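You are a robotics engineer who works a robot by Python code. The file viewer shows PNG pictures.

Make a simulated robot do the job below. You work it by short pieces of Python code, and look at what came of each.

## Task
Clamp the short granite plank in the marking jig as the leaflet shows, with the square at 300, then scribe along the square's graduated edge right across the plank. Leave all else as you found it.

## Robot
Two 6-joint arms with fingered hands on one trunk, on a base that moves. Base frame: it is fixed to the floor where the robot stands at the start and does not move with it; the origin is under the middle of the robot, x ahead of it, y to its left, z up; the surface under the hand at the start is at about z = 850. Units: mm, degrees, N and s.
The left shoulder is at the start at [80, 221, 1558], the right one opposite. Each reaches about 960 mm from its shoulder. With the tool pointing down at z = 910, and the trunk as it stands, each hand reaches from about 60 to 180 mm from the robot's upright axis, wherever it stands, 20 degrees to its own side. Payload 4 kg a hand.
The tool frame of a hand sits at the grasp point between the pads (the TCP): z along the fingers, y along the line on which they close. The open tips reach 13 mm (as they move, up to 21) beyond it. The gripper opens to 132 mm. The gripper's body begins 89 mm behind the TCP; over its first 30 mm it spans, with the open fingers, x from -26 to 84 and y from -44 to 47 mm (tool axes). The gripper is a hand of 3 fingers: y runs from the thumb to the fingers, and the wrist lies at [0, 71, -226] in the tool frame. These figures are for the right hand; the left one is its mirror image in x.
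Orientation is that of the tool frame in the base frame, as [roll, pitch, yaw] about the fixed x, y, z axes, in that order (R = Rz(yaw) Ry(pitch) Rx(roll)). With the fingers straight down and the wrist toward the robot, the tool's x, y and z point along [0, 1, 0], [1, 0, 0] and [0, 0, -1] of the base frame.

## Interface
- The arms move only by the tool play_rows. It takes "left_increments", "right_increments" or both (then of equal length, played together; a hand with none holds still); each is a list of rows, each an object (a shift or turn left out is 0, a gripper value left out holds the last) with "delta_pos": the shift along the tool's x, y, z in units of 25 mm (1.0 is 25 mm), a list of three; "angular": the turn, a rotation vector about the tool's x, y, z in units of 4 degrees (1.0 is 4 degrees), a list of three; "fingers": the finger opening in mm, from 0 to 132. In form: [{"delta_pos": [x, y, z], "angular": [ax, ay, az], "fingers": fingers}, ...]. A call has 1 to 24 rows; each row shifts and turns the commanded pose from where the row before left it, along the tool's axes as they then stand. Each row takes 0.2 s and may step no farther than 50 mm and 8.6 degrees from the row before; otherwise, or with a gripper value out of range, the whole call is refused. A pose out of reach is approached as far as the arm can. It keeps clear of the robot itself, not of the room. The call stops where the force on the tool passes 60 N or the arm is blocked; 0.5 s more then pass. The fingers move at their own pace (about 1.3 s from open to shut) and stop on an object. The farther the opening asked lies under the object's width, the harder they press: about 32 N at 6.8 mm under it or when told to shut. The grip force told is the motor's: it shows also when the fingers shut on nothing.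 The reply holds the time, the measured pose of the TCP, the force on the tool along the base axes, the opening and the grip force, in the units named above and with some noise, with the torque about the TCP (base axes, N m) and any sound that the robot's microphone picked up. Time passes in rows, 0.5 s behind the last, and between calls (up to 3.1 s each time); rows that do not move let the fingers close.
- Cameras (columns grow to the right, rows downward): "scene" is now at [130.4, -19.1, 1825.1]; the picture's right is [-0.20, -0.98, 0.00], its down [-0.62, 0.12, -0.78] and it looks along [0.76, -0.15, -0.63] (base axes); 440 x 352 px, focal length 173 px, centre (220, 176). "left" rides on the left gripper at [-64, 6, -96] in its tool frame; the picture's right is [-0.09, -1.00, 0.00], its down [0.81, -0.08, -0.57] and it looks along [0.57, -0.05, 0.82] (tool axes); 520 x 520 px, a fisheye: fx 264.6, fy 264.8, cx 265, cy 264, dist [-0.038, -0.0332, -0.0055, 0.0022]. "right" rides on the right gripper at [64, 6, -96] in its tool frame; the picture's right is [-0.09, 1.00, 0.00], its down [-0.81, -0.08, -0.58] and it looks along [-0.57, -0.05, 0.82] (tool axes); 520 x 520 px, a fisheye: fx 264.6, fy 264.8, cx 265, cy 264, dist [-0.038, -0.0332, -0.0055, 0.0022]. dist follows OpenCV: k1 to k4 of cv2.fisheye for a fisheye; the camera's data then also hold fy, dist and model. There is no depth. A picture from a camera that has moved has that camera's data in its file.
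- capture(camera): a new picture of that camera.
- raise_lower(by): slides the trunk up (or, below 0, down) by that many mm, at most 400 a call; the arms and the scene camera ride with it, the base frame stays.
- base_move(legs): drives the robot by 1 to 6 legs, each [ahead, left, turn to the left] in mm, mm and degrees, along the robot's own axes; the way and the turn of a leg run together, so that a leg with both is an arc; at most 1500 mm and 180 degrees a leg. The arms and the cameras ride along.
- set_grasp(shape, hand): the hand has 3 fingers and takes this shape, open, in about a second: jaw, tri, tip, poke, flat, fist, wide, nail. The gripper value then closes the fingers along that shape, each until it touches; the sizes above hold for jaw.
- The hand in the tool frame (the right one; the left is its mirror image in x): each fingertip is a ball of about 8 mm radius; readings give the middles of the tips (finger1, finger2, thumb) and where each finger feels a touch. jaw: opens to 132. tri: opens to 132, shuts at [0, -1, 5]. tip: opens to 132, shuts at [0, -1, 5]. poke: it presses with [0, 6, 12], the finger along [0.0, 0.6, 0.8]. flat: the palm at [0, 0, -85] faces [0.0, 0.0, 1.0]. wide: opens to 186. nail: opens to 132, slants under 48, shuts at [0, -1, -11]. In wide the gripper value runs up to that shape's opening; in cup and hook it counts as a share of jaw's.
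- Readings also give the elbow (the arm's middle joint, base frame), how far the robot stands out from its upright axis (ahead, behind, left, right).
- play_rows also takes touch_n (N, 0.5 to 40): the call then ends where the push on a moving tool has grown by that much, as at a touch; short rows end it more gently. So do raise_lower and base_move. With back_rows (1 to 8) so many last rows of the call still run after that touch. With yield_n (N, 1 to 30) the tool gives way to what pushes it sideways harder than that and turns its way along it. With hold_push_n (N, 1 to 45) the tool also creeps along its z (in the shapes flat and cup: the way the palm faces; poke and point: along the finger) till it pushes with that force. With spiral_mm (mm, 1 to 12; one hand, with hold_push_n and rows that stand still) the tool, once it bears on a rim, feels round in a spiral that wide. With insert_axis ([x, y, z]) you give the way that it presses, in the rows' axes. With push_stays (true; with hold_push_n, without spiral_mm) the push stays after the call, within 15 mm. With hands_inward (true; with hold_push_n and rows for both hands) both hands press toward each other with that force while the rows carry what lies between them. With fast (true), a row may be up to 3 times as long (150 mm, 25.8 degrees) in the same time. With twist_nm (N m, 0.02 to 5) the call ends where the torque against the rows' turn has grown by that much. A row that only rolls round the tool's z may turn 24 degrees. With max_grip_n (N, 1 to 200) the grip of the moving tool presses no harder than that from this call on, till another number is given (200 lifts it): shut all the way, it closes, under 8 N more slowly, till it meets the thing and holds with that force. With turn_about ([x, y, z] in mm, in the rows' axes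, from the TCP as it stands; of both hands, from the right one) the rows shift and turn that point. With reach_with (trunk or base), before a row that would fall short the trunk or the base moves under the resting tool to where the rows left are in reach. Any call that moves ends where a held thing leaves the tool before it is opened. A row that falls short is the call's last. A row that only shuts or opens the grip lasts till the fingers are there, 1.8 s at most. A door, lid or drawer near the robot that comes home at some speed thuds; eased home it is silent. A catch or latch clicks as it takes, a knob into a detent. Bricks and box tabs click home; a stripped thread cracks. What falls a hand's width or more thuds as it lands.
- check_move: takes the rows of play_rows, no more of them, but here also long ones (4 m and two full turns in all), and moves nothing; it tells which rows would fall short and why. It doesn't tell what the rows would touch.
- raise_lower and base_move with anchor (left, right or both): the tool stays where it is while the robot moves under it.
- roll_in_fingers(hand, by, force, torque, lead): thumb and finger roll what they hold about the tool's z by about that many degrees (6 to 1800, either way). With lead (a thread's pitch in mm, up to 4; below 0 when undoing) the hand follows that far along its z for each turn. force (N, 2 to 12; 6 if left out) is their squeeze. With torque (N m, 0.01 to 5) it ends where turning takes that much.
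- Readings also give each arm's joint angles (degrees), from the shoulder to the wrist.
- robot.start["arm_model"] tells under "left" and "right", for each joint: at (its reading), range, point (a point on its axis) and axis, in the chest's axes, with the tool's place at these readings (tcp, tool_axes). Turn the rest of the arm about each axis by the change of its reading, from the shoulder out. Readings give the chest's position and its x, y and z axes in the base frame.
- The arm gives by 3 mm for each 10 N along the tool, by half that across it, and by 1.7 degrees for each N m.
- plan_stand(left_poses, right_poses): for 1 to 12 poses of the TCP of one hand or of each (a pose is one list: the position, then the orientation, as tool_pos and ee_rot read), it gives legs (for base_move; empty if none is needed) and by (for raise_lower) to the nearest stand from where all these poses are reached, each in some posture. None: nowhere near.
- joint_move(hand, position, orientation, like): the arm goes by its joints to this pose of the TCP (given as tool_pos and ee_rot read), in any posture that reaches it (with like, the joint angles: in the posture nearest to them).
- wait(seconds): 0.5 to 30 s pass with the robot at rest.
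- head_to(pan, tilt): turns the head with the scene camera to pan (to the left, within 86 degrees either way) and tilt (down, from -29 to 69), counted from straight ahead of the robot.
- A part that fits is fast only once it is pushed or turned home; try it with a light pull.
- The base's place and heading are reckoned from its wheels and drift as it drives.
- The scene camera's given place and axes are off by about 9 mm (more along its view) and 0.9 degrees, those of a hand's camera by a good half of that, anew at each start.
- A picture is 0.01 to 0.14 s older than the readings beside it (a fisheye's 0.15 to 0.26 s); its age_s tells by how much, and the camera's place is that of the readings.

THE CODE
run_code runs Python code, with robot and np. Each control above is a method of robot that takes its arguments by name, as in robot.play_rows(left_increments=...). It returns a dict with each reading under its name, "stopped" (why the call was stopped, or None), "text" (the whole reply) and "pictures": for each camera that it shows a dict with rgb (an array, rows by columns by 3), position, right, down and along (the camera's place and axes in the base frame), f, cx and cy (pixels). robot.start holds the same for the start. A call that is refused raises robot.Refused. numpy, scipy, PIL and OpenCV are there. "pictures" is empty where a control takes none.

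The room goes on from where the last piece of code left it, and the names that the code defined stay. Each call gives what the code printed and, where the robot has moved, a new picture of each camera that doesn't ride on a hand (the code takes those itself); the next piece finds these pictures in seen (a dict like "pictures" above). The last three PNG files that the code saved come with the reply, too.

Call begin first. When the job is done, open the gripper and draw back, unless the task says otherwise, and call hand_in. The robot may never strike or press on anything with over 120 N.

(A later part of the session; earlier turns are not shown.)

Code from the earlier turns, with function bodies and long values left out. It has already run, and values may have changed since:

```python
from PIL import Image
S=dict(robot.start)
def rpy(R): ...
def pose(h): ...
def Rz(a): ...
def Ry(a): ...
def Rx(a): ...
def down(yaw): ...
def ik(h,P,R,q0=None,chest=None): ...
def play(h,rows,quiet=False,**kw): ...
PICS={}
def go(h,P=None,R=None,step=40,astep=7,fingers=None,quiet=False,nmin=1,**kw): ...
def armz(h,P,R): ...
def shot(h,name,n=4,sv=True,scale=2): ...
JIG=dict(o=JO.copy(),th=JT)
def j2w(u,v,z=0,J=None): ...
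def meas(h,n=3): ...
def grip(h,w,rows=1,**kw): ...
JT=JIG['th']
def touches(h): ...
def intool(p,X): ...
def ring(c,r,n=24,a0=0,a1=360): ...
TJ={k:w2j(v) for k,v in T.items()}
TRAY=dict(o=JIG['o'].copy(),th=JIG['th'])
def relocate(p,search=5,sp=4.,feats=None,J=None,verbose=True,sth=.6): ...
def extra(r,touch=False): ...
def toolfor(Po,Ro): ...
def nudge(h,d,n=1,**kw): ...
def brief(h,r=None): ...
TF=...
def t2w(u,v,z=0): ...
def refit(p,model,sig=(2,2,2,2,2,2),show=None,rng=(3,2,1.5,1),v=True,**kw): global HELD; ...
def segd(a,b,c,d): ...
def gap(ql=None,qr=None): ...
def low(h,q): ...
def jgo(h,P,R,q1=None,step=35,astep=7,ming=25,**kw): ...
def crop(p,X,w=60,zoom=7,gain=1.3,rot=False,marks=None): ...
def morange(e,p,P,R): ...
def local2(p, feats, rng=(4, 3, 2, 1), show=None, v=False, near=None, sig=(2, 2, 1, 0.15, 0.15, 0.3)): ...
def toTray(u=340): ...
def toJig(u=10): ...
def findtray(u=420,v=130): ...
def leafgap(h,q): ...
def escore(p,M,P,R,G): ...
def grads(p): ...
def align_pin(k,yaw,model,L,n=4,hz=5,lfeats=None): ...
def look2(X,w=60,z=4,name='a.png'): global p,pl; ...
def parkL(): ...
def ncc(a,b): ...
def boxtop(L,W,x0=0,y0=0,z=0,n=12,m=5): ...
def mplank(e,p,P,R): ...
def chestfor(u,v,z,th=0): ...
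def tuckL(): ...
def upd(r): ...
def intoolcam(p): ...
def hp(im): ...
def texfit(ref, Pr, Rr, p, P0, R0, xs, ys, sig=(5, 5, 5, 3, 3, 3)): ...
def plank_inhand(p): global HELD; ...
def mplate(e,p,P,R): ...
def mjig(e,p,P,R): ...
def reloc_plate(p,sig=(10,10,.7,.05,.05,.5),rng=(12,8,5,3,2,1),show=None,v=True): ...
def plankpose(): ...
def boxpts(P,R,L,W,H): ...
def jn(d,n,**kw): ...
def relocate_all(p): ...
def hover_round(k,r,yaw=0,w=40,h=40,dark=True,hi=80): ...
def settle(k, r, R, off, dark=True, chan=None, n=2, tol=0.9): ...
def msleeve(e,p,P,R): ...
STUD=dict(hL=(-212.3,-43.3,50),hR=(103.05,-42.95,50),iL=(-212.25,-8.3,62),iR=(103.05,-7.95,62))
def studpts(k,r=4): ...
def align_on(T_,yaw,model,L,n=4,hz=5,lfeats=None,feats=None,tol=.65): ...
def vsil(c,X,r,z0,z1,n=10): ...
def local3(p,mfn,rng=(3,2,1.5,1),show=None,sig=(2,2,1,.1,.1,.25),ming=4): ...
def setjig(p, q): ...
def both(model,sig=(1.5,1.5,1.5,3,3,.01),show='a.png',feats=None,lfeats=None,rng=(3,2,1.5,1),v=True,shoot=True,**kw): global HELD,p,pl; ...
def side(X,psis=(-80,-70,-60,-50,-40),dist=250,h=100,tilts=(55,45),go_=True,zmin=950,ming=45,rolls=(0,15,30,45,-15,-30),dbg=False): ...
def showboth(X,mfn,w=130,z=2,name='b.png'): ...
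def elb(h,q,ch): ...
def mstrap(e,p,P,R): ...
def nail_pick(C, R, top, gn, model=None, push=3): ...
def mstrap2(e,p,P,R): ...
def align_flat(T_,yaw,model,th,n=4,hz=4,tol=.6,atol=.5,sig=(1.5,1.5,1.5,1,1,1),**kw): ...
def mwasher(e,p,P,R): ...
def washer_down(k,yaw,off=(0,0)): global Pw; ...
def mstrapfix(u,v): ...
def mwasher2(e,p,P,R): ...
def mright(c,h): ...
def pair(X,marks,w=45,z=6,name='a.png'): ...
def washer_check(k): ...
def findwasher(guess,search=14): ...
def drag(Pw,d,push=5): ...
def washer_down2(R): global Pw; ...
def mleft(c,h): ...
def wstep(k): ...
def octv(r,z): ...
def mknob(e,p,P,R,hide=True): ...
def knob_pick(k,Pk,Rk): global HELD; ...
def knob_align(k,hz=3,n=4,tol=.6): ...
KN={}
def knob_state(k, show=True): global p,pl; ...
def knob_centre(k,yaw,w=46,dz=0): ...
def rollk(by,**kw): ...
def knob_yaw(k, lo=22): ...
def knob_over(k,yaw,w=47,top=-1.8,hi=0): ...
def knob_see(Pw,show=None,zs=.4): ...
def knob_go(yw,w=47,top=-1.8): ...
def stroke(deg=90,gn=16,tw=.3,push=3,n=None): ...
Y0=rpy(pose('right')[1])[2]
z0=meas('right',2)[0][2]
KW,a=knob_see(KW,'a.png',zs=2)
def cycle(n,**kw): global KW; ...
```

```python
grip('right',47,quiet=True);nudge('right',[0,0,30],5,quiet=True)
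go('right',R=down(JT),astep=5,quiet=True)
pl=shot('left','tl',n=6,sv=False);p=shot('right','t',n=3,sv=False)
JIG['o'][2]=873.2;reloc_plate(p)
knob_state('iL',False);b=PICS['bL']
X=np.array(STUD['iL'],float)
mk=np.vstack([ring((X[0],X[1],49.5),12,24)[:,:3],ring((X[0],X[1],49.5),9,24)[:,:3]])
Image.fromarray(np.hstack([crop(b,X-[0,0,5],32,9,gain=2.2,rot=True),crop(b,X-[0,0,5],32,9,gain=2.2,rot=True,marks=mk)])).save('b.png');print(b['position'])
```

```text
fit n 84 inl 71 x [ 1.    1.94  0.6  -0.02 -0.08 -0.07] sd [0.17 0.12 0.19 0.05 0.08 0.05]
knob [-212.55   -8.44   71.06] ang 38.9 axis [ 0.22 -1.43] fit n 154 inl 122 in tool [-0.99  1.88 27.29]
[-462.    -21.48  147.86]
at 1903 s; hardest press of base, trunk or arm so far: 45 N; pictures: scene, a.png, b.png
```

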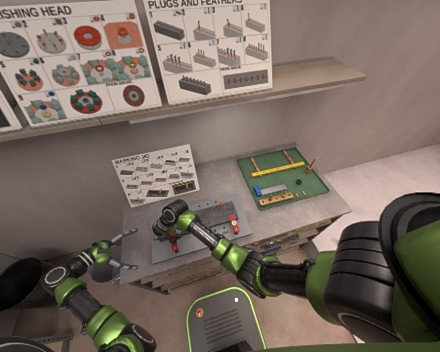

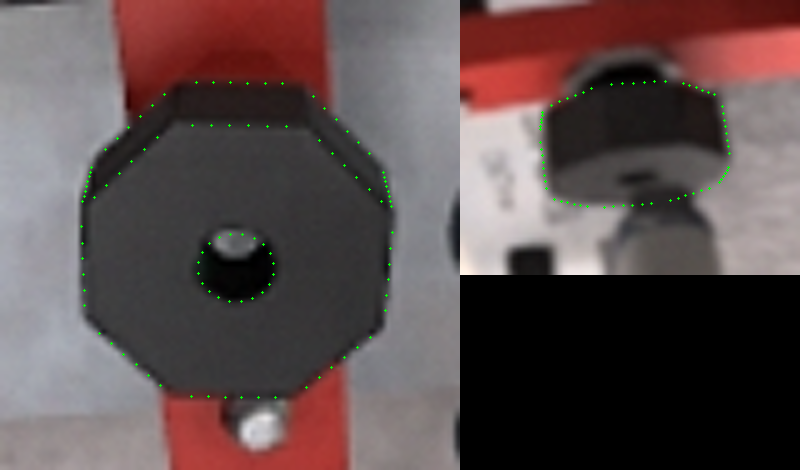

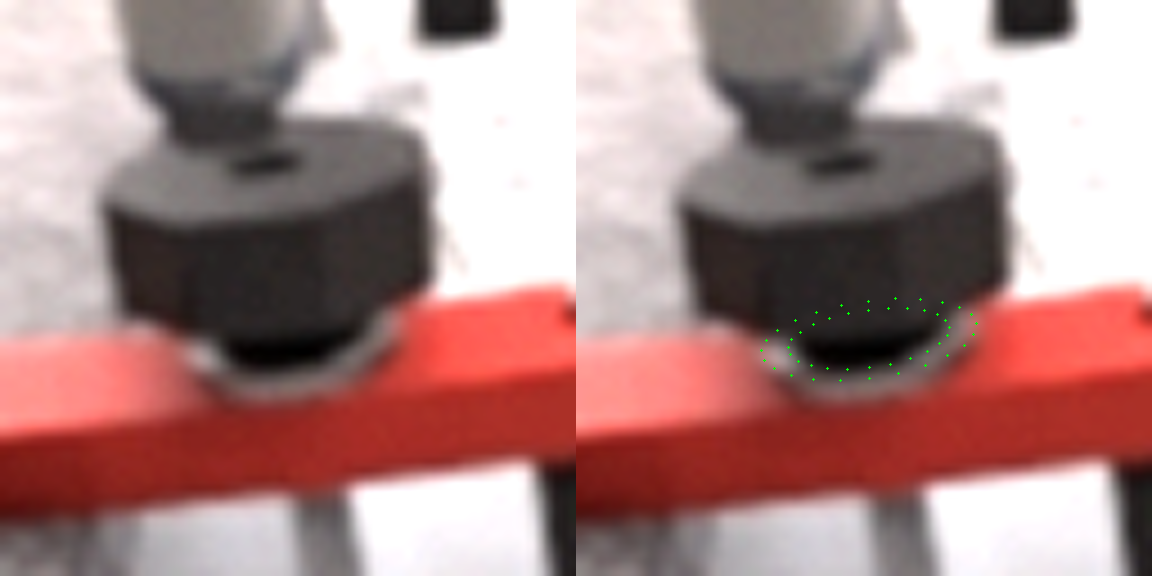

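```python
KW=j2w(*KN['iL'][0]);Y0=JIG['th']+KN['iL'][1]
go('right',KW+[0,0,25],down(Y0),step=8,quiet=True);knob_go(Y0,top=-1.2);KW,a=knob_see(KW,zs=1.2);knob_go(Y0+a,top=-1.2)
grip('right',0,max_grip_n=30);touches('right')
def tighten(tmax=.7,nmax=14,d=2):
    y0=rpy(meas('right',1)[1])[2]
    for i in range(nmax):
        r=play('right',[{'angular':[0,0,d/4]}],quiet=True,turn_about=[0,.7,0]);meas('right',1)
        print('turn %.1f'%(y0-rpy(pose('right')[1])[2]),'F',S['right_force'],'T',S['right_torque'],'w',S['right_grip_width'],'gf',S['right_grip_force'])
        if abs(S['right_torque'][2])>tmax or r['stopped']: break
tighten(.6)
KW,a=knob_see(KW,'a.png',zs=1.2)
```

```text
see inl 75 in tool [-1.1   0.26 -1.91] flat off -1.2 z 71.0
right t 1909.5 pos [537.5, 358.3, 942.8] rot [179.7, 0.0, 29.0] F [-0.3, 1.8, 0.1] T [-0.04, -0.03, 0.06] w 29.7 gf 30.7 q [-37, 19, 0, 73, 40, -93, 90] 
right_touch [[7.6, 19.1, 5.0], [-8.0, 17.5, 4.7], [-0.3, -16.1, 3.4]]
turn 1.4 F [-1.9, 1.8, 0.0] T [-0.03, -0.01, 0.14] w 29.7 gf 29.9
turn 3.3 F [-1.3, 1.5, -0.1] T [-0.04, -0.01, 0.32] w 29.7 gf 30.0
turn 5.1 F [-1.8, 3.2, -2.7] T [-0.03, -0.03, 0.35] w 29.7 gf 30.0
turn 7.4 F [-0.9, 3.1, 0.6] T [-0.01, -0.03, 0.35] w 29.8 gf 29.6
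turn 9.3 F [2.0, 2.0, -1.8] T [-0.01, -0.04, 0.33] w 29.7 gf 29.5
turn 11.1 F [1.9, -0.1, -3.3] T [-0.05, -0.03, 0.33] w 29.7 gf 30.2
turn 13.4 F [0.5, -1.1, -2.6] T [-0.05, -0.03, 0.33] w 29.7 gf 29.7
turn 15.3 F [-2.2, 2.6, -2.8] T [-0.01, -0.03, 0.36] w 29.7 gf 30.3
turn 16.9 F [1.1, 3.8, -3.9] T [-0.01, -0.01, 0.36] w 29.7 gf 29.8
turn 19.1 F [2.2, 1.9, -0.8] T [0.02, 0.03, 0.4] w 29.5 gf 30.0
turn 21.0 F [1.6, 1.6, -2.8] T [0.07, 0.02, 0.4] w 29.4 gf 30.3
turn 23.1 F [0.1, -1.0, 1.1] T [0.03, -0.03, 0.42] w 29.4 gf 30.0
turn 25.3 F [-0.9, 2.1, -2.2] T [0.04, 0.02, 0.38] w 29.4 gf 29.7
turn 27.0 F [0.1, 0.2, -2.5] T [0.06, -0.01, 0.41] w 29.4 gf 29.8
  see inl 73 in tool [ 0.01  1.04 -1.8 ] flat off 5.2 z 71.0
at 1927 s; hardest press of base, trunk or arm so far: 45 N; pictures: scene, a.png
```

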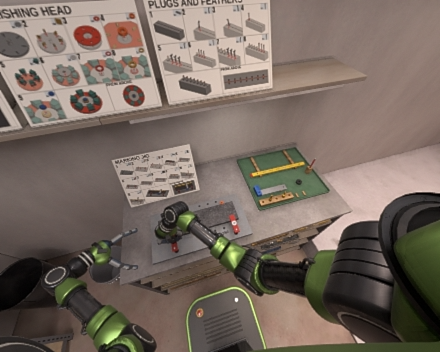

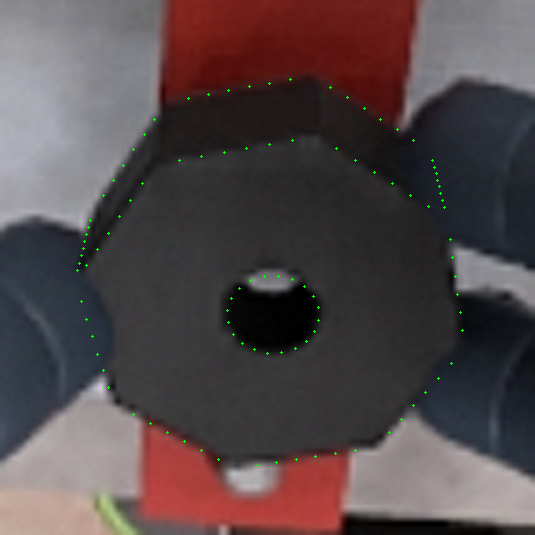

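```python
tighten(.7,10,4)
KW,a=knob_see(KW,'a.png',zs=1.2);touches('right')
```

```text
turn 4.4 F [0.3, -0.5, -3.4] T [0.03, 0.0, 0.42] w 29.4 gf 30.3
turn 8.0 F [0.5, -1.5, -3.7] T [0.0, -0.03, 0.41] w 29.4 gf 29.9
turn 12.1 F [0.4, -2.6, -2.4] T [0.01, -0.01, 0.43] w 29.3 gf 30.2
turn 16.0 F [-1.9, -2.4, -2.3] T [-0.04, 0.0, 0.47] w 29.3 gf 30.1
turn 19.7 F [-0.2, -2.3, -3.1] T [-0.03, 0.02, 0.46] w 29.2 gf 30.1
turn 23.8 F [-2.3, -0.1, -2.5] T [0.0, 0.01, 0.52] w 29.2 gf 30.2
turn 28.2 F [-3.3, -2.0, -2.7] T [-0.02, 0.05, 0.52] w 29.2 gf 29.5
turn 31.9 F [-4.0, -0.4, -1.2] T [0.02, 0.02, 0.47] w 29.2 gf 29.9
turn 35.9 F [-2.8, -0.4, 0.4] T [-0.05, 0.04, 0.54] w 29.2 gf 30.6
turn 39.6 F [-4.1, 1.4, -3.2] T [0.0, 0.05, 0.72] w 29.3 gf 29.7
  see inl 67 in tool [ 1.78  1.52 -1.42] flat off 16.8 z 71.2
right_touch [[9.8, 16.8, 4.8], [-8.4, 16.5, 5.0], [2.0, -17.1, 3.4]]
at 1941 s; hardest press of base, trunk or arm so far: 45 N; pictures: scene, a.png
```

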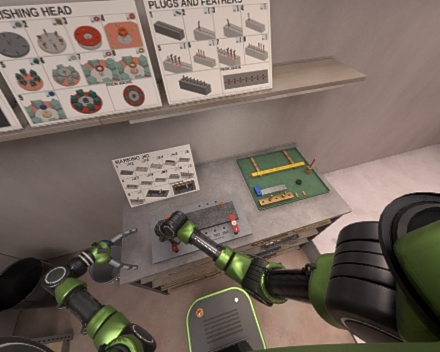

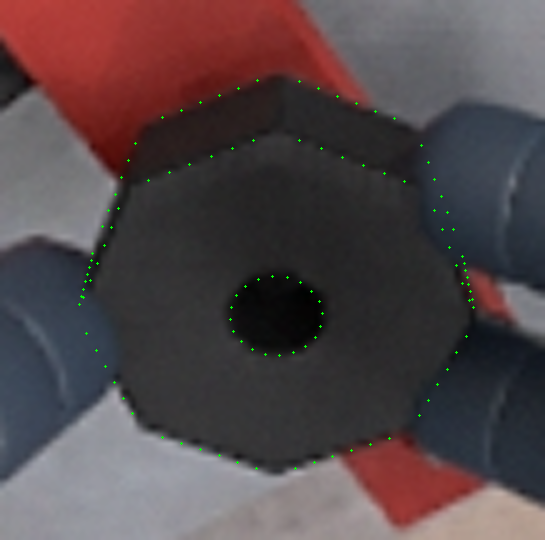

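```python
ka=rpy(pose('right')[1])[2]+a
play('right',[{'angular':[0,0,-1]}],quiet=True);grip('right',47,quiet=True)
Y0=ka+45;print(Y0-JIG['th'])
knob_go(Y0,top=-1.2);KW,a=knob_see(KW,zs=1.2);ka=rpy(pose('right')[1])[2]+a;knob_go(ka,top=-1.2)
grip('right',0,max_grip_n=32,quiet=True)
tighten(.75,10,2.5)
KW,a=knob_see(KW,'a.png',zs=1.2);print('knob turned',ka-rpy(pose('right')[1])[2]-a)
```

```text
32.807902099729226
  see inl 82 in tool [ 0.22 -1.08  1.97] flat off 0.3 z 71.5
turn 2.2 F [1.6, 2.3, -0.1] T [-0.11, -0.07, 0.28] w 30.3 gf 32.1
turn 4.6 F [-2.5, 2.0, -0.5] T [-0.08, -0.07, 0.32] w 30.3 gf 32.4
turn 7.1 F [-2.5, 0.7, -0.1] T [-0.04, -0.05, 0.39] w 30.4 gf 32.3
turn 9.0 F [-4.9, 1.4, -0.4] T [-0.06, -0.05, 0.5] w 29.8 gf 31.7
turn 11.5 F [-6.5, 2.3, 0.3] T [-0.11, -0.01, 0.58] w 29.7 gf 31.7
turn 13.7 F [-7.1, 0.7, -0.6] T [-0.05, 0.0, 0.67] w 30.0 gf 31.8
turn 16.2 F [-6.2, 0.6, -0.4] T [-0.09, -0.03, 0.73] w 30.0 gf 32.5
turn 18.7 F [-6.7, 3.2, -0.1] T [0.01, -0.02, 0.79] w 30.0 gf 32.5
  see inl 70 in tool [ 2.86  0.5  -1.26] flat off 18.0 z 71.7
knob turned 0.5434685433601345
at 1961 s; hardest press of base, trunk or arm so far: 45 N; pictures: scene, a.png
```

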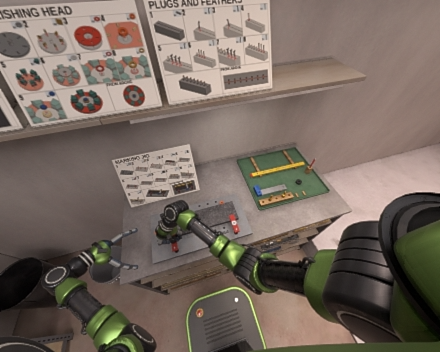

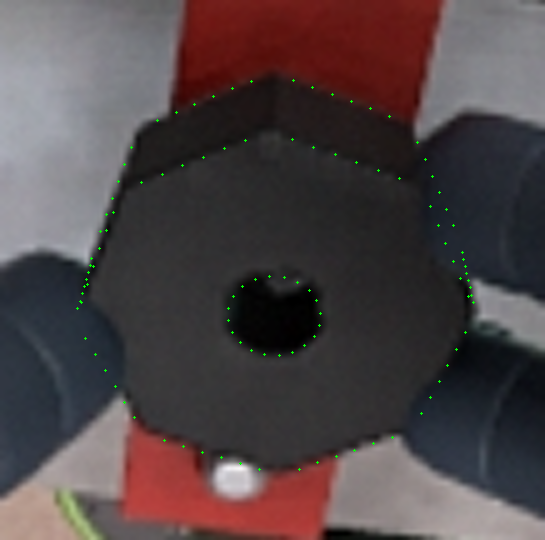

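```python
play('right',[{'angular':[0,0,-1.5]}]*2,quiet=True,turn_about=[0,.7,0]);grip('right',52,quiet=True)
nudge('right',[0,0,40],5,touch_n=5,quiet=True);go('right',R=down(JT),astep=5,quiet=True)
p=shot('right','t',n=2,sv=True);reloc_plate(p)
parkL()
r=upd(robot.raise_lower(by=float(1445-S['chest position'][2]),anchor='right'));extra(r);brief('right');brief('left')
toTray(330)
grip('right',56,max_grip_n=200,quiet=True)
p=findtray(560,170);print(TRAY)
```

```text
fit n 87 inl 80 x [ 0.1  -0.58  0.25 -0.01 -0.11 -0.01] sd [0.16 0.11 0.19 0.05 0.08 0.05]
park low 952 leaf 253
right t 1974.8 pos [535.8, 358.2, 985.1] rot [179.8, 0.2, -8.0] F [-0.2, 0.6, 0.1] T [-0.01, 0.0, -0.03] w 51.7 gf 0.0 q [-38, 16, 0, 101, 31, -90, 134] 
left t 1974.8 pos [623.7, 758.6, 1030.3] rot [-180.0, 49.9, -153.9] F [0.0, -0.2, -0.8] T [0.03, 0.0, -0.01] w 131.6 gf 0.1 q [54, -3, 0, 118, 54, -84, 61] 
base [  22.7 -101.5   -8.9] stop None
reloc ['knob2', 'ruleL', 'ruleR', 'sqS'] [-0.    0.01  0.   -0.  ] rms 0.16 {'o': array([513.83, 148.49, 872.93]), 'th': np.float64(-8.356463705882776)}
{'o': array([513.83, 148.49, 872.93]), 'th': np.float64(-8.356463705882776)}
at 1984 s; hardest press of base, trunk or arm so far: 45 N; pictures: scene, t.png
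```

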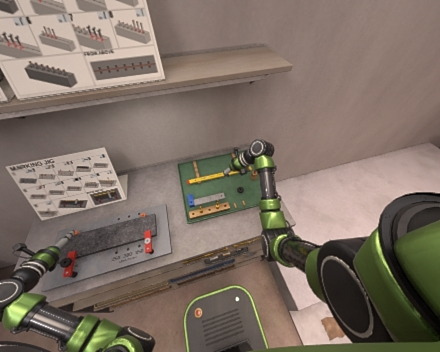

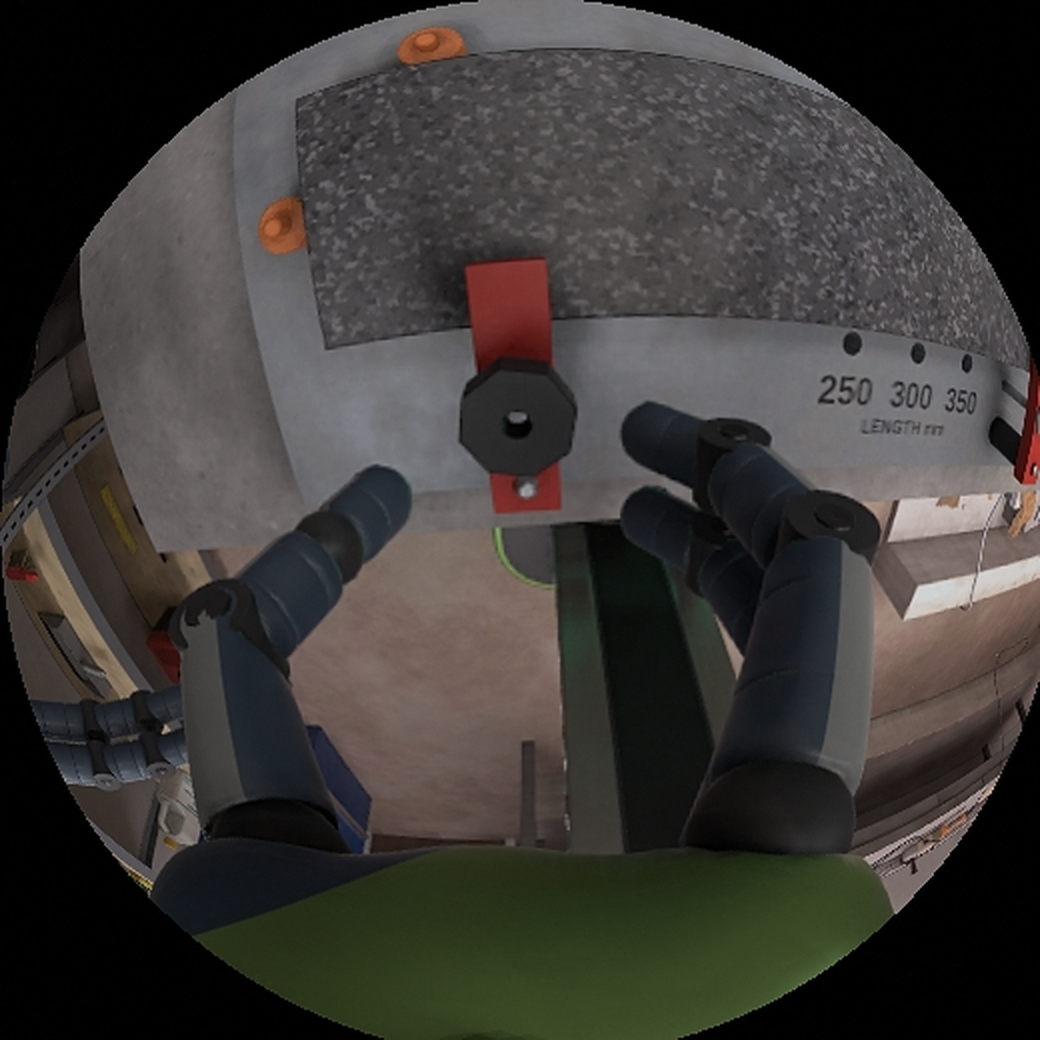

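```python
print(low('left',S['left_joint angles']));parkL()
C=t2w(*TJ['knob2']);R=down(JT)
jgo('right',C+[0,0,70],R@Ry(6),quiet=True);go('right',C+[0,0,32],R,step=10,quiet=True)
p=shot('right','t',n=2,sv=True);relocate(p,4,3,TF,TRAY)
Pk,a=knob_see(t2w(*TJ['knob2']),'a.png');yk=rpy(pose('right')[1])[2]+a;print(yk-JT)
```

```text
1008.1855537674103
park low 1008 leaf 248
reloc ['knob2', 'sqB'] [-2.54 -1.08  0.11 -0.01] rms 0.00 {'o': array([511.44, 147.42, 873.03]), 'th': np.float64(-8.37053920737076)}
  see inl 90 in tool [ 0.32  1.76 31.71] flat off -5.6 z 6.1
-5.450949387266059
at 1990 s; hardest press of base, trunk or arm so far: 45 N; pictures: scene, t.png, a.png
```

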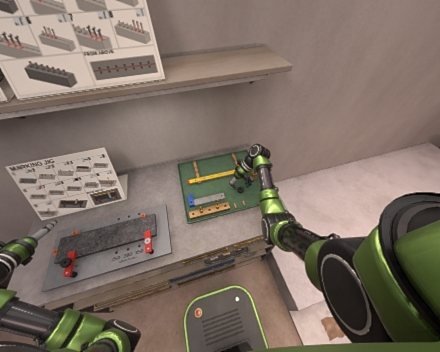

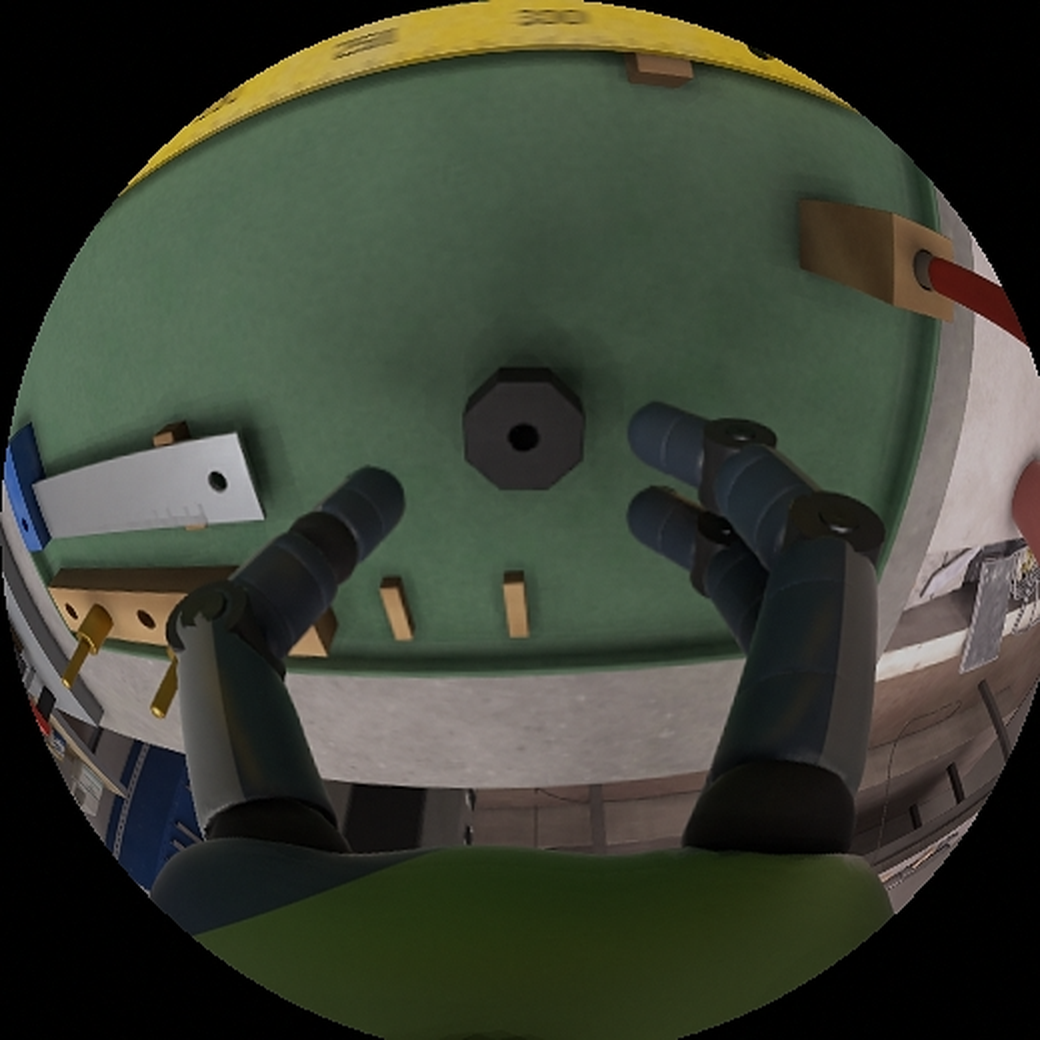

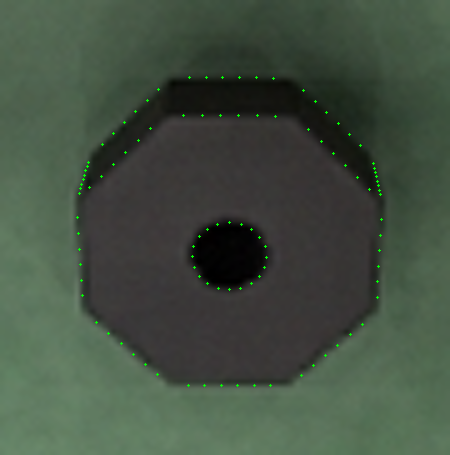

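```python
knob_pick('knob2',Pk,Rz(yk))
assert S['right_grip_width']>26
toJig(150)
P,R=toolfor(j2w(90,-8,135),Rz(JIG['th']));R=R@Ry(12);print(armz('right',P,R))
jgo('right',P,R,step=25,astep=5,quiet=True)
p=shot('right','t',n=2,sv=True);reloc_plate(p);refit(p,mknob,sig=(1.5,1.5,1,1.5,1.5,4),ming=2.5)
for zc in (1440,1520,1580):
  for uu in (90,150,220):
    ch=chestfor(uu,-445,zc);q=np.array(S['right_joint angles']);lo=hi=None
    for yaw in list(range(0,-120,-5)):
        R=down(JIG['th']+yaw);P=j2w(103,-8,74);q,e=ik('right',P,R,q,ch)
        if e>.5 or abs(q[6])>169 or abs(q[5])>112 or q[3]<12: break
        lo=yaw
    q=np.array(S['right_joint angles'])
    for yaw in list(range(0,260,5)):
        R=down(JIG['th']+yaw);P=j2w(103,-8,74);q,e=ik('right',P,R,q,ch)
        if e>.5 or abs(q[6])>169 or abs(q[5])>112 or q[3]<12: break
        hi=yaw;qq=q
    print(zc,uu,lo,hi,np.round(qq))
```

```text
[-0.59  0.89  8.13] -0.22626042562363935
[-0.22 -0.54  8.34] -0.10270505733929625
right t 1995.4 pos [580.2, -465.9, 877.2] rot [179.9, 0.4, -13.9] F [0.8, 0.2, 0.3] T [-0.03, 0.02, -0.01] w 55.5 gf 0.1 q [13, 25, 0, 68, 40, -98, 86] 
right t 1997.0 pos [580.1, -466.0, 877.0] rot [179.9, 0.4, -13.9] F [-0.8, -0.4, 0.5] T [-0.01, 0.02, -0.02] w 30.1 gf 12.0 q [13, 25, 0, 68, 40, -98, 86] 
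right_touch [[6.7, 18.5, 4.9], [-7.6, 18.3, 4.2], [-0.3, -16.1, 3.9]]
right t 1999.1 pos [581.2, -464.8, 918.8] rot [180.0, 0.3, -14.0] F [-0.3, -0.9, -0.3] T [0.02, 0.01, -0.02] w 30.5 gf 12.0 q [13, 25, 0, 75, 41, -103, 91] 
held [-0.47  1.51 -1.24] [ 2.01 -1.43 -0.73] fit n 87 inl 69 
right_touch [[6.8, 17.0, 4.4], [-8.7, 18.9, 4.8], [-0.1, -16.4, 3.9]]
base [43.2 57.4 -9.1] stop None
(np.float64(7.912760698351651e-12), array([ 167., -132., 1079.]), array([ 269.,  -83., 1106.]), array([ 445.,    4., 1231.]), array([ 460.,   45., 1177.]), array([-35.26,   7.99,   0.  , 114.55,  25.87, -91.69, 127.88]))
fit n 159 inl 151 x [-4.72 -0.05 -1.92 -0.04 -0.11 -0.03] sd [0.07 0.06 0.11 0.05 0.06 0.03]
held [-0.38  0.86 -1.02] [ 0.97 -0.94 -0.27] fit n 91 inl 73 
1440 90 -50 25 [ -21.    7.    0.  106.   43. -110.  102.]
1440 150 -40 35 [ -28.   13.    0.   99.   43. -111.   99.]
1440 220 -35 45 [ -36.   20.    0.   88.   43. -110.   95.]
1520 90 -50 40 [ -22.    8.    0.   91.   40. -109.   81.]
1520 150 -40 50 [ -29.   14.    0.   84.   39. -109.   78.]
1520 220 -35 65 [ -37.   23.    0.   71.   37. -111.   69.]
1580 90 -50 60 [ -23.   12.    0.   76.   33. -111.   58.]
1580 150 -45 70 [ -31.   18.    0.   67.   32. -111.   55.]
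1580 220 -35 95 [ -39.   30.    0.   48.   23. -112.   36.]
at 2009 s; hardest press of base, trunk or arm so far: 45 N; pictures: scene, a.png, t.png
```

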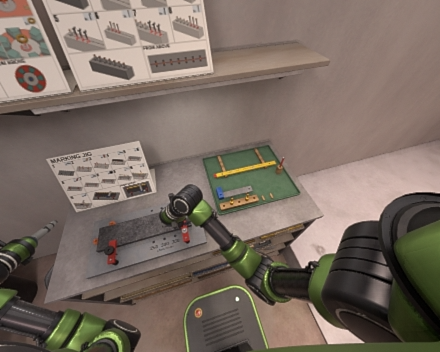

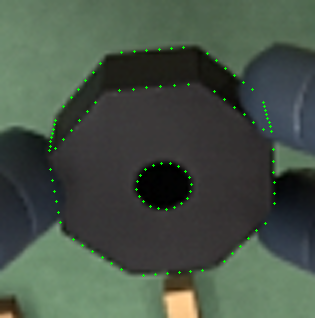

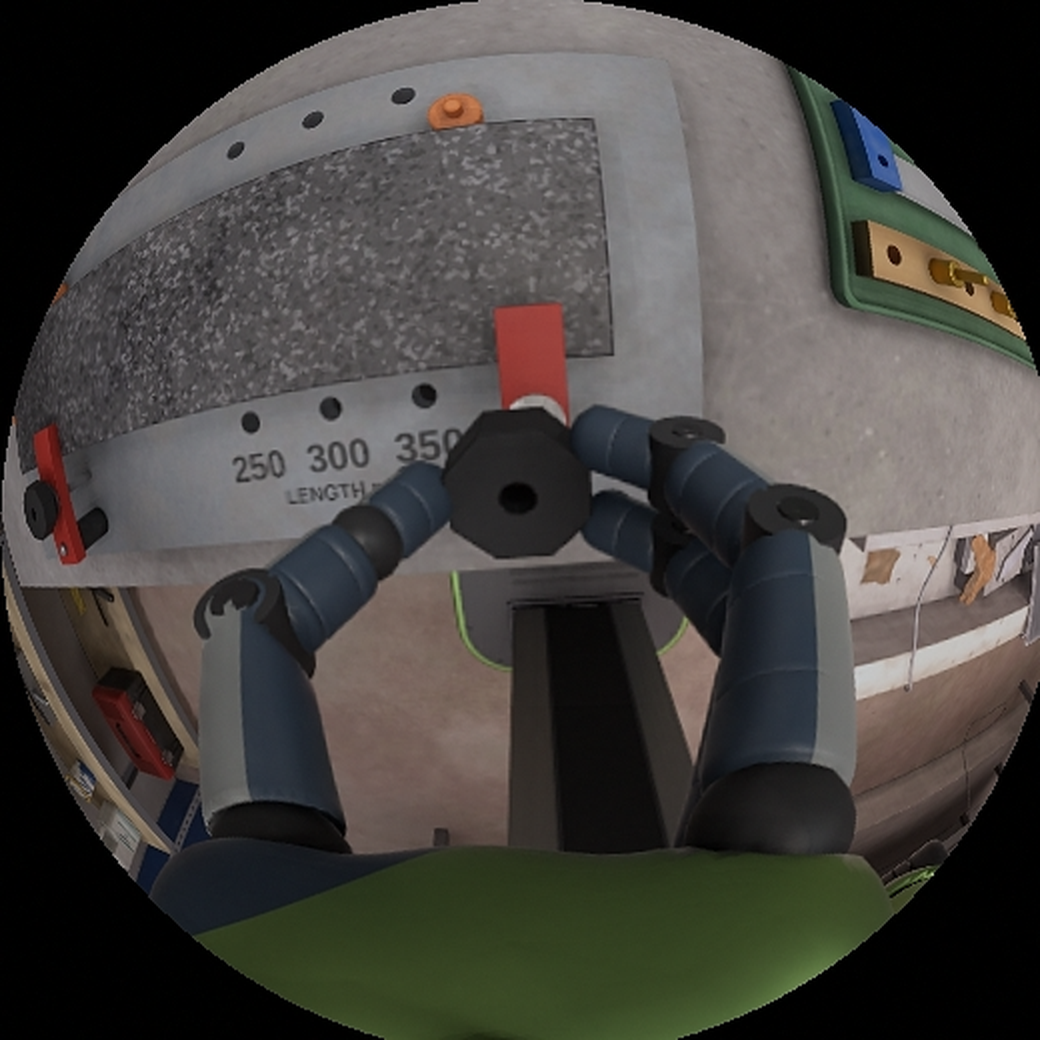

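```python
r=upd(robot.raise_lower(by=float(1555-S['chest position'][2]),anchor='right'));extra(r)
go('right',*toolfor(j2w(*STUD['iR'][:2],62+21+10),Rz(JIG['th'])),step=10,astep=3)
MF=mright
side(j2w(103,-8,62),psis=(-80,-70,-90,-60,-50),h=90,dist=265,zmin=968)
P,R,e=both(mknob,sig=(1.5,1.5,1,2,2,2));showboth((103,-8,60),mright,w=70,z=4)
```

```text
right t 2013.5 pos [492.5, 49.7, 966.1] rot [178.8, 0.5, -8.4] F [0.6, 0.4, -0.1] T [-0.02, 0.0, -0.01] w 30.0 gf 8.4 q [-31, 6, 0, 91, 34, -78, 119] 
  side -90 55 0 [ 34. -13.   0. 104.  62. -72. 167.] gap 79 low 996 leaf 254
feat 86 inl 80 / 149 inl 120 fit n 147 inl 98 held [-0.44  0.81 -0.48] [ 0.04  0.61 -0.71] | in jig [104.64  -7.8   93.49] axis [-0.94  1.08] []
at 2020 s; hardest press of base, trunk or arm so far: 45 N; pictures: scene, a.png, b.png
```

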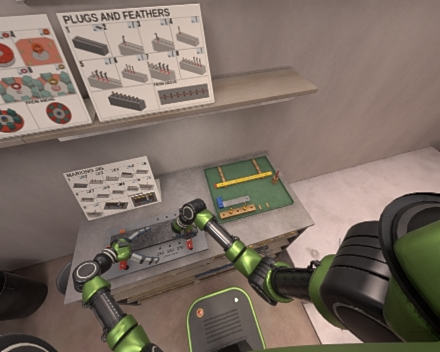

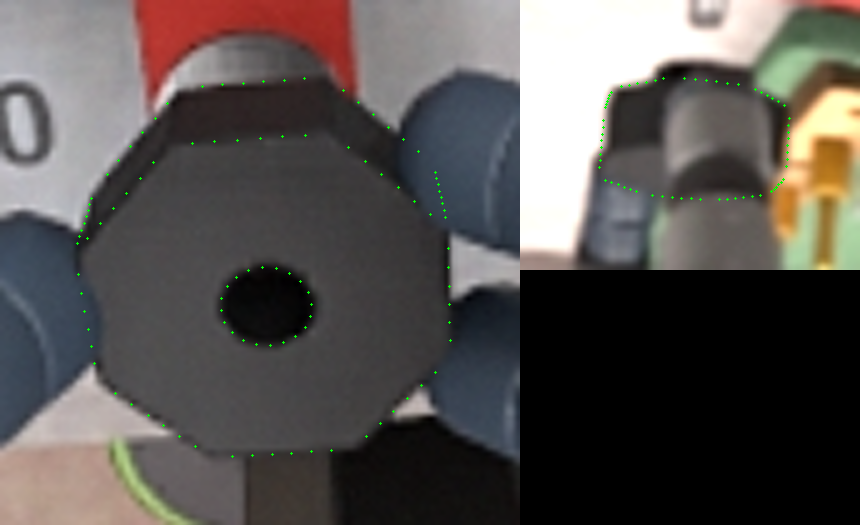

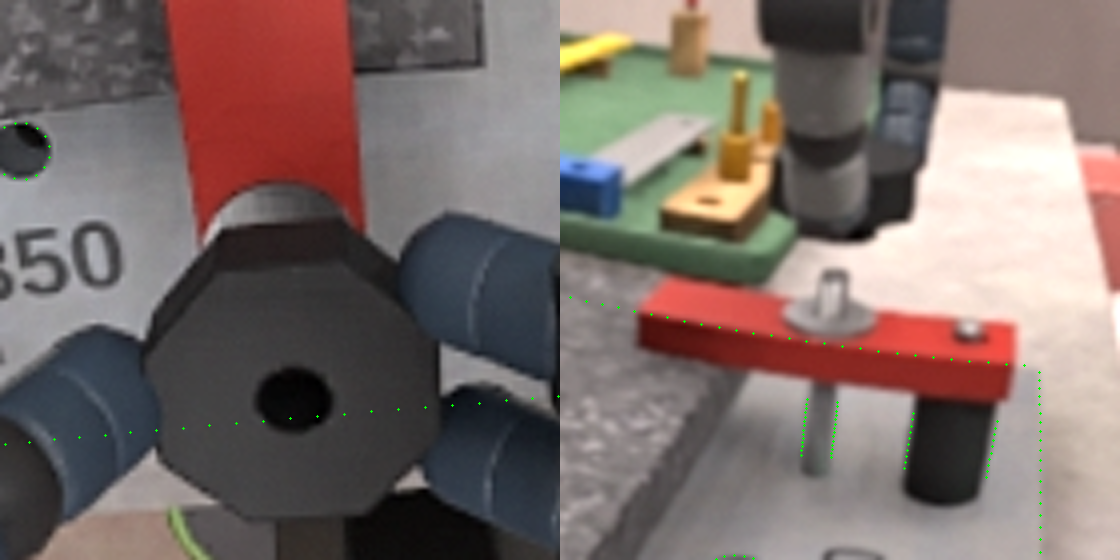

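```python
go('right',R=down(JIG['th'])@Rx(.4),quiet=True)
tip=knob_align('iR',hz=4.5)
r=jn([0,0,-tip[2]-7],10,touch_n=3)
P,R,e=both(mknob,sig=(1,1,.7,1,1,1));print(P-R[:,2]*20-STUD['iR']);showboth((103,-8,60),mright,w=70,z=4)
```

```text
tip err [ 1.3  -0.2  11.35] axis [0.3 0.1] held [-0.35  0.84 -0.74] [-0.07  0.1  -0.58]
tip err [-0.98 -1.04  3.6 ] axis [0.67 0.5 ] held [-0.5   0.83 -0.37] [ 0.26  0.53 -0.4 ]
tip err [-0.54  0.89  3.65] axis [ 0.48 -0.11] held [-0.77  0.71 -0.18] [ 0.14 -0.46 -0.93]
tip err [0.57 0.38 5.14] axis [ 0.98 -0.35] held [-0.69  0.82 -0.37] [ 0.63 -0.62 -0.56]
   > stopped in row 10 (right hand): the force on the tool changed by as much as was asked; the commanded pose now lies on the row's line, as far along as the tool got
moved [0, 0, np.float64(-12.13607712790997)] stop at [101.93  -7.09  77.86] F [-0.97 -0.95 -0.05] T [ 0.   -0.05  0.01]
feat 77 inl 74 / 151 inl 122 fit n 142 inl 95 held [-0.7   1.13 -0.29] [ 0.27 -0.32 -0.51] | in jig [103.21  -8.23  76.33] axis [ 0.6 -0.3] []
[-0.05 -0.18 -5.67]
at 2040 s; hardest press of base, trunk or arm so far: 45 N; pictures: scene, a.png, b.png
```

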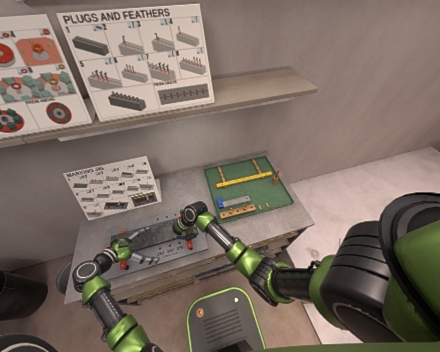

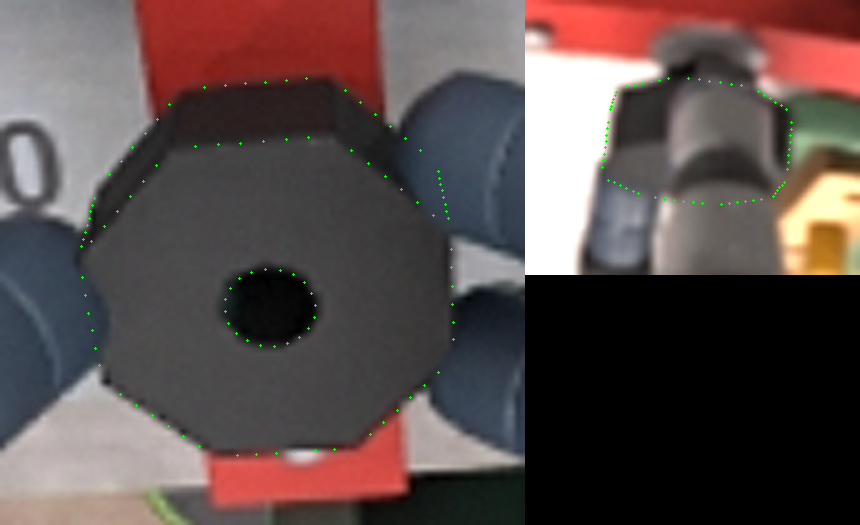

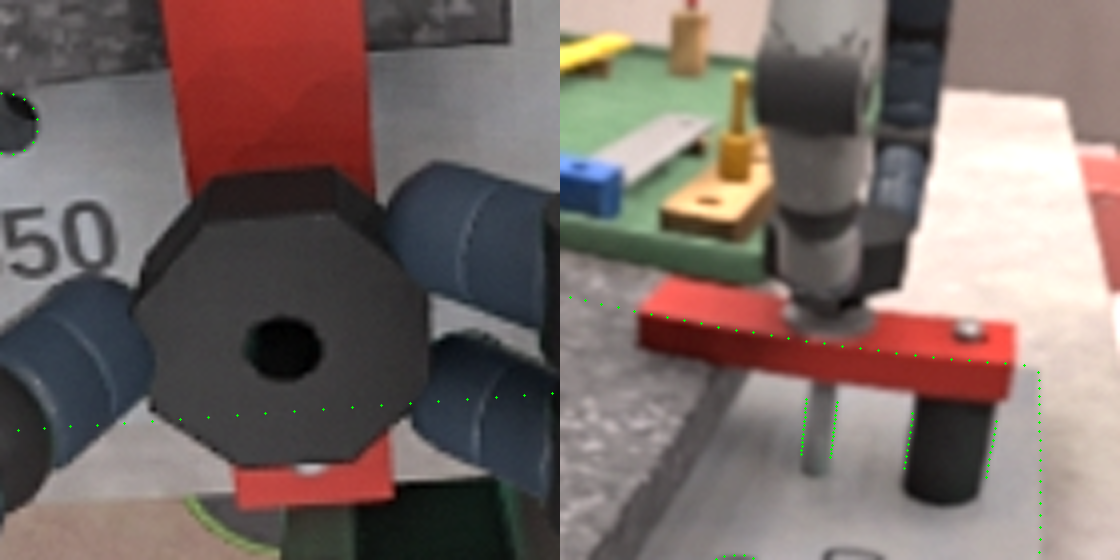

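```python
KN['iR']=(P.copy(),0);KW=j2w(*P)
q=np.array(S['right_joint angles'])
for yaw in (-40,-20,0,20,40,55):
    R=down(JIG['th']+yaw);q,e=ik('right',KW,R,q);print(yaw,round(e,1),np.round(q).astype(int),'gap',round(gap(qr=q)))
r=stroke(-50,gn=14,tw=.3,push=3)
Y0=rpy(pose('right')[1])[2]
r=stroke(90,gn=14)
KW,a=knob_see(KW,zs=1.2)
done=cycle(5)
look2(KW-[0,0,12],w=50,z=5)
```

```text
-40 0.0 [-36   2   0  94  11 -57 162] gap 95
-20 0.0 [-33   3   0  92  26 -64 137] gap 89
0 0.0 [-30   6   0  88  35 -75 117] gap 90
20 0.0 [-29  10   0  84  40 -87  99] gap 78
40 0.0 [-29  14   0  78  40 -99  83] gap 76
55 0.0 [ -30   17    0   74   37 -107   71] gap 75
   > stopped in row 4 (right hand): the torque grew by the amount asked; the commanded pose is now the measured one
  turned -17.1 z 949.2 -> 948.3 F [3.1, 1.1, -1.4] T [-0.03, -0.02, -0.14] w 28.0 gf 14.7 STOP
   > right hand out of reach, approached as far as the arm can: row 11 (row 11: joint 6 at its end (1 is at the shoulder); short by 0.0 mm and 1.0 degrees)
  turned 64.5 z 948.3 -> 947.4 F [0.3, -5.3, 5.0] T [-0.03, 0.05, 0.04] w 28.9 gf 14.1 
  see inl 74 in tool [-3.86  2.3  -2.05] flat off -11.9 z 76.2
  see inl 94 in tool [ 0.34  3.38 -2.54] flat off 14.4 z 76.4
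KW [492.1   49.48 949.62]
   > right hand out of reach, approached as far as the arm can: row 14 (row 14: joint 6 at its end (1 is at the shoulder); short by 0.0 mm and 5.0 degrees)
  turned 78.1 z 948.5 -> 946.6 F [-1.4, 1.2, 3.6] T [-0.05, 0.07, 0.02] w 31.1 gf 16.4 
  see inl 92 in tool [ 0.6   0.36 -3.  ] flat off -17.7 z 76.3
KW [492.18  50.58 949.55]
   > right hand out of reach, approached as far as the arm can: row 8 (row 8: joint 6 at its end (1 is at the shoulder); short by 0.0 mm and 2.0 degrees)
  turned 46.1 z 948.1 -> 946.8 F [-1.8, 2.7, 4.9] T [-0.07, 0.02, 0.07] w 30.6 gf 16.1 
  see inl 92 in tool [-0.11  1.9  -1.55] flat off -18.6 z 75.1
KW [492.37  50.71 948.36]
   > right hand out of reach, approached as far as the arm can: row 8 (row 8: joint 6 at its end (1 is at the shoulder); short by 0.0 mm and 2.0 degrees)
  turned 45.5 z 946.8 -> 946.1 F [-1.1, 2.4, 4.6] T [-0.04, 0.04, 0.03] w 31.0 gf 16.3 
  see inl 90 in tool [ 0.08  3.35 -3.36] flat off -18.5 z 76.0
KW [492.15  49.68 949.3 ]
   > right hand out of reach, approached as far as the arm can: row 8 (row 8: joint 6 at its end (1 is at the shoulder); short by 0.0 mm and 2.0 degrees)
  turned 45.5 z 946.7 -> 947.5 F [-1.1, 2.3, 3.5] T [0.01, 0.01, 0.06] w 29.4 gf 15.9 
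  see inl 91 in tool [ 2.83  0.49 -1.76] flat off -18.1 z 76.7
KW [492.97  50.61 950.  ]
   > right hand out of reach, approached as far as the arm can: row 8 (row 8: joint 6 at its end (1 is at the shoulder); short by 0.0 mm and 2.0 degrees)
  turned 45.6 z 946.8 -> 945.9 F [-1.1, 2.2, 4.6] T [-0.06, 0.02, 0.04] w 29.6 gf 15.9 
right t 2104.2 pos [493.3, 51.2, 945.9] rot [-179.8, 0.2, -55.5] F [-2.0, 1.5, 4.0] T [0.01, 0.04, 0.02] w 29.6 gf 16.0 q [-37, 1, 0, 94, 5, -55, 172]
at 2104 s; hardest press of base, trunk or arm so far: 45 N; pictures: scene, a.png
```

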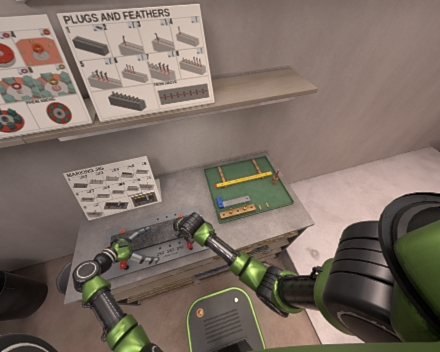

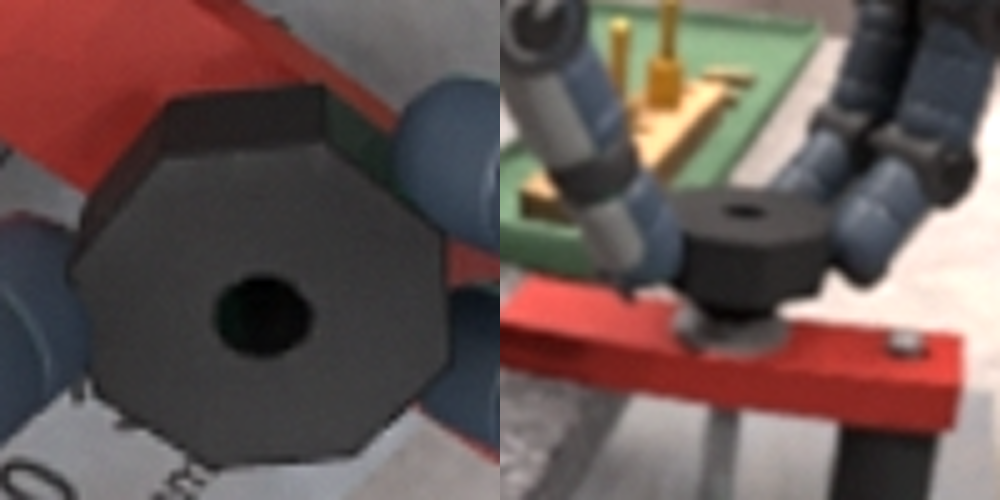

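```python
KW,a=knob_see(KW,zs=1.2);ka=rpy(pose('right')[1])[2]+a
YE=JIG['th']-37
def cycle2(n,ka,**kw):
    global KW
    for i in range(n):
        grip('right',47,quiet=True)
        y=(ka-(YE+51))%45+YE+51
        knob_go(y,top=-1.2);KW,a=knob_see(KW,zs=.8)
        e=intool(PICS['t'],KW)-[0,.7,-1.2]
        if np.linalg.norm(e[:2])>1.8 or abs(a)>4 or abs(e[2])>1.8: knob_go(min(rpy(pose('right')[1])[2]+(a if abs(a)>4 else 0),YE+97),top=-1.2)
        print('KW',KW)
        r=stroke(rpy(pose('right')[1])[2]-YE,**kw);ka=rpy(pose('right')[1])[2]+1.5
        if r['stopped']: print(r['stopped']);return True,ka
    return False,ka
done,ka=cycle2(7,ka)
look2(KW-[0,0,12],w=50,z=5)
```

```text
see inl 70 in tool [-0.29  1.4  -3.05] flat off 0.0 z 75.7
  see inl 88 in tool [-1.28  1.22 -2.21] flat off 0.9 z 74.5
KW [492.92  50.48 947.76]
  turned 79.2 z 945.1 -> 944.6 F [1.7, -5.1, 3.1] T [-0.05, 0.08, 0.05] w 30.0 gf 15.8 
  see inl 94 in tool [-1.51  1.91 -2.22] flat off -0.1 z 74.5
KW [491.46  49.88 947.72]
  turned 91.8 z 946.3 -> 944.8 F [-1.8, 3.8, 2.1] T [-0.02, 0.05, 0.01] w 28.9 gf 16.4 
  see inl 88 in tool [ 1.37 -1.44 -2.23] flat off -1.1 z 75.9
KW [492.96  49.7  949.12]
  turned 91.6 z 946.2 -> 946.2 F [0.6, -0.1, 2.8] T [-0.03, 0.04, 0.06] w 28.9 gf 16.2 
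  see inl 85 in tool [0.23 0.03 0.56] flat off -1.4 z 74.2
KW [492.09  50.54 947.44]
  turned 91.4 z 947.6 -> 946.6 F [-1.8, 0.7, 2.0] T [-0.05, 0.01, 0.06] w 30.9 gf 16.3 
  see inl 87 in tool [ 0.93  2.24 -0.3 ] flat off -1.6 z 74.7
KW [492.05  50.8  947.95]
  turned 91.0 z 946.5 -> 945.0 F [0.9, 0.0, 2.3] T [0.0, 0.02, 0.05] w 30.4 gf 15.5 
  see inl 88 in tool [-1.34  0.98 -0.17] flat off -2.6 z 74.1
KW [492.57  50.65 947.31]
  turned 91.7 z 946.7 -> 946.0 F [3.0, -5.5, 2.3] T [-0.11, 0.09, 0.04] w 29.0 gf 16.0 
  see inl 92 in tool [-2.47  3.67 -1.73] flat off -3.9 z 73.5
KW [492.85  50.42 946.78]
  turned 91.4 z 945.7 -> 943.6 F [-1.1, -1.0, 4.0] T [-0.04, 0.07, 0.05] w 30.2 gf 15.8 
right t 2192.2 pos [493.8, 50.2, 943.6] rot [-179.8, -0.2, -45.8] F [0.9, -1.7, 3.2] T [-0.02, 0.02, 0.05] w 30.2 gf 16.5 q [-36, 2, 0, 93, 14, -57, 158]
at 2192 s; hardest press of base, trunk or arm so far: 45 N; pictures: scene, a.png
```

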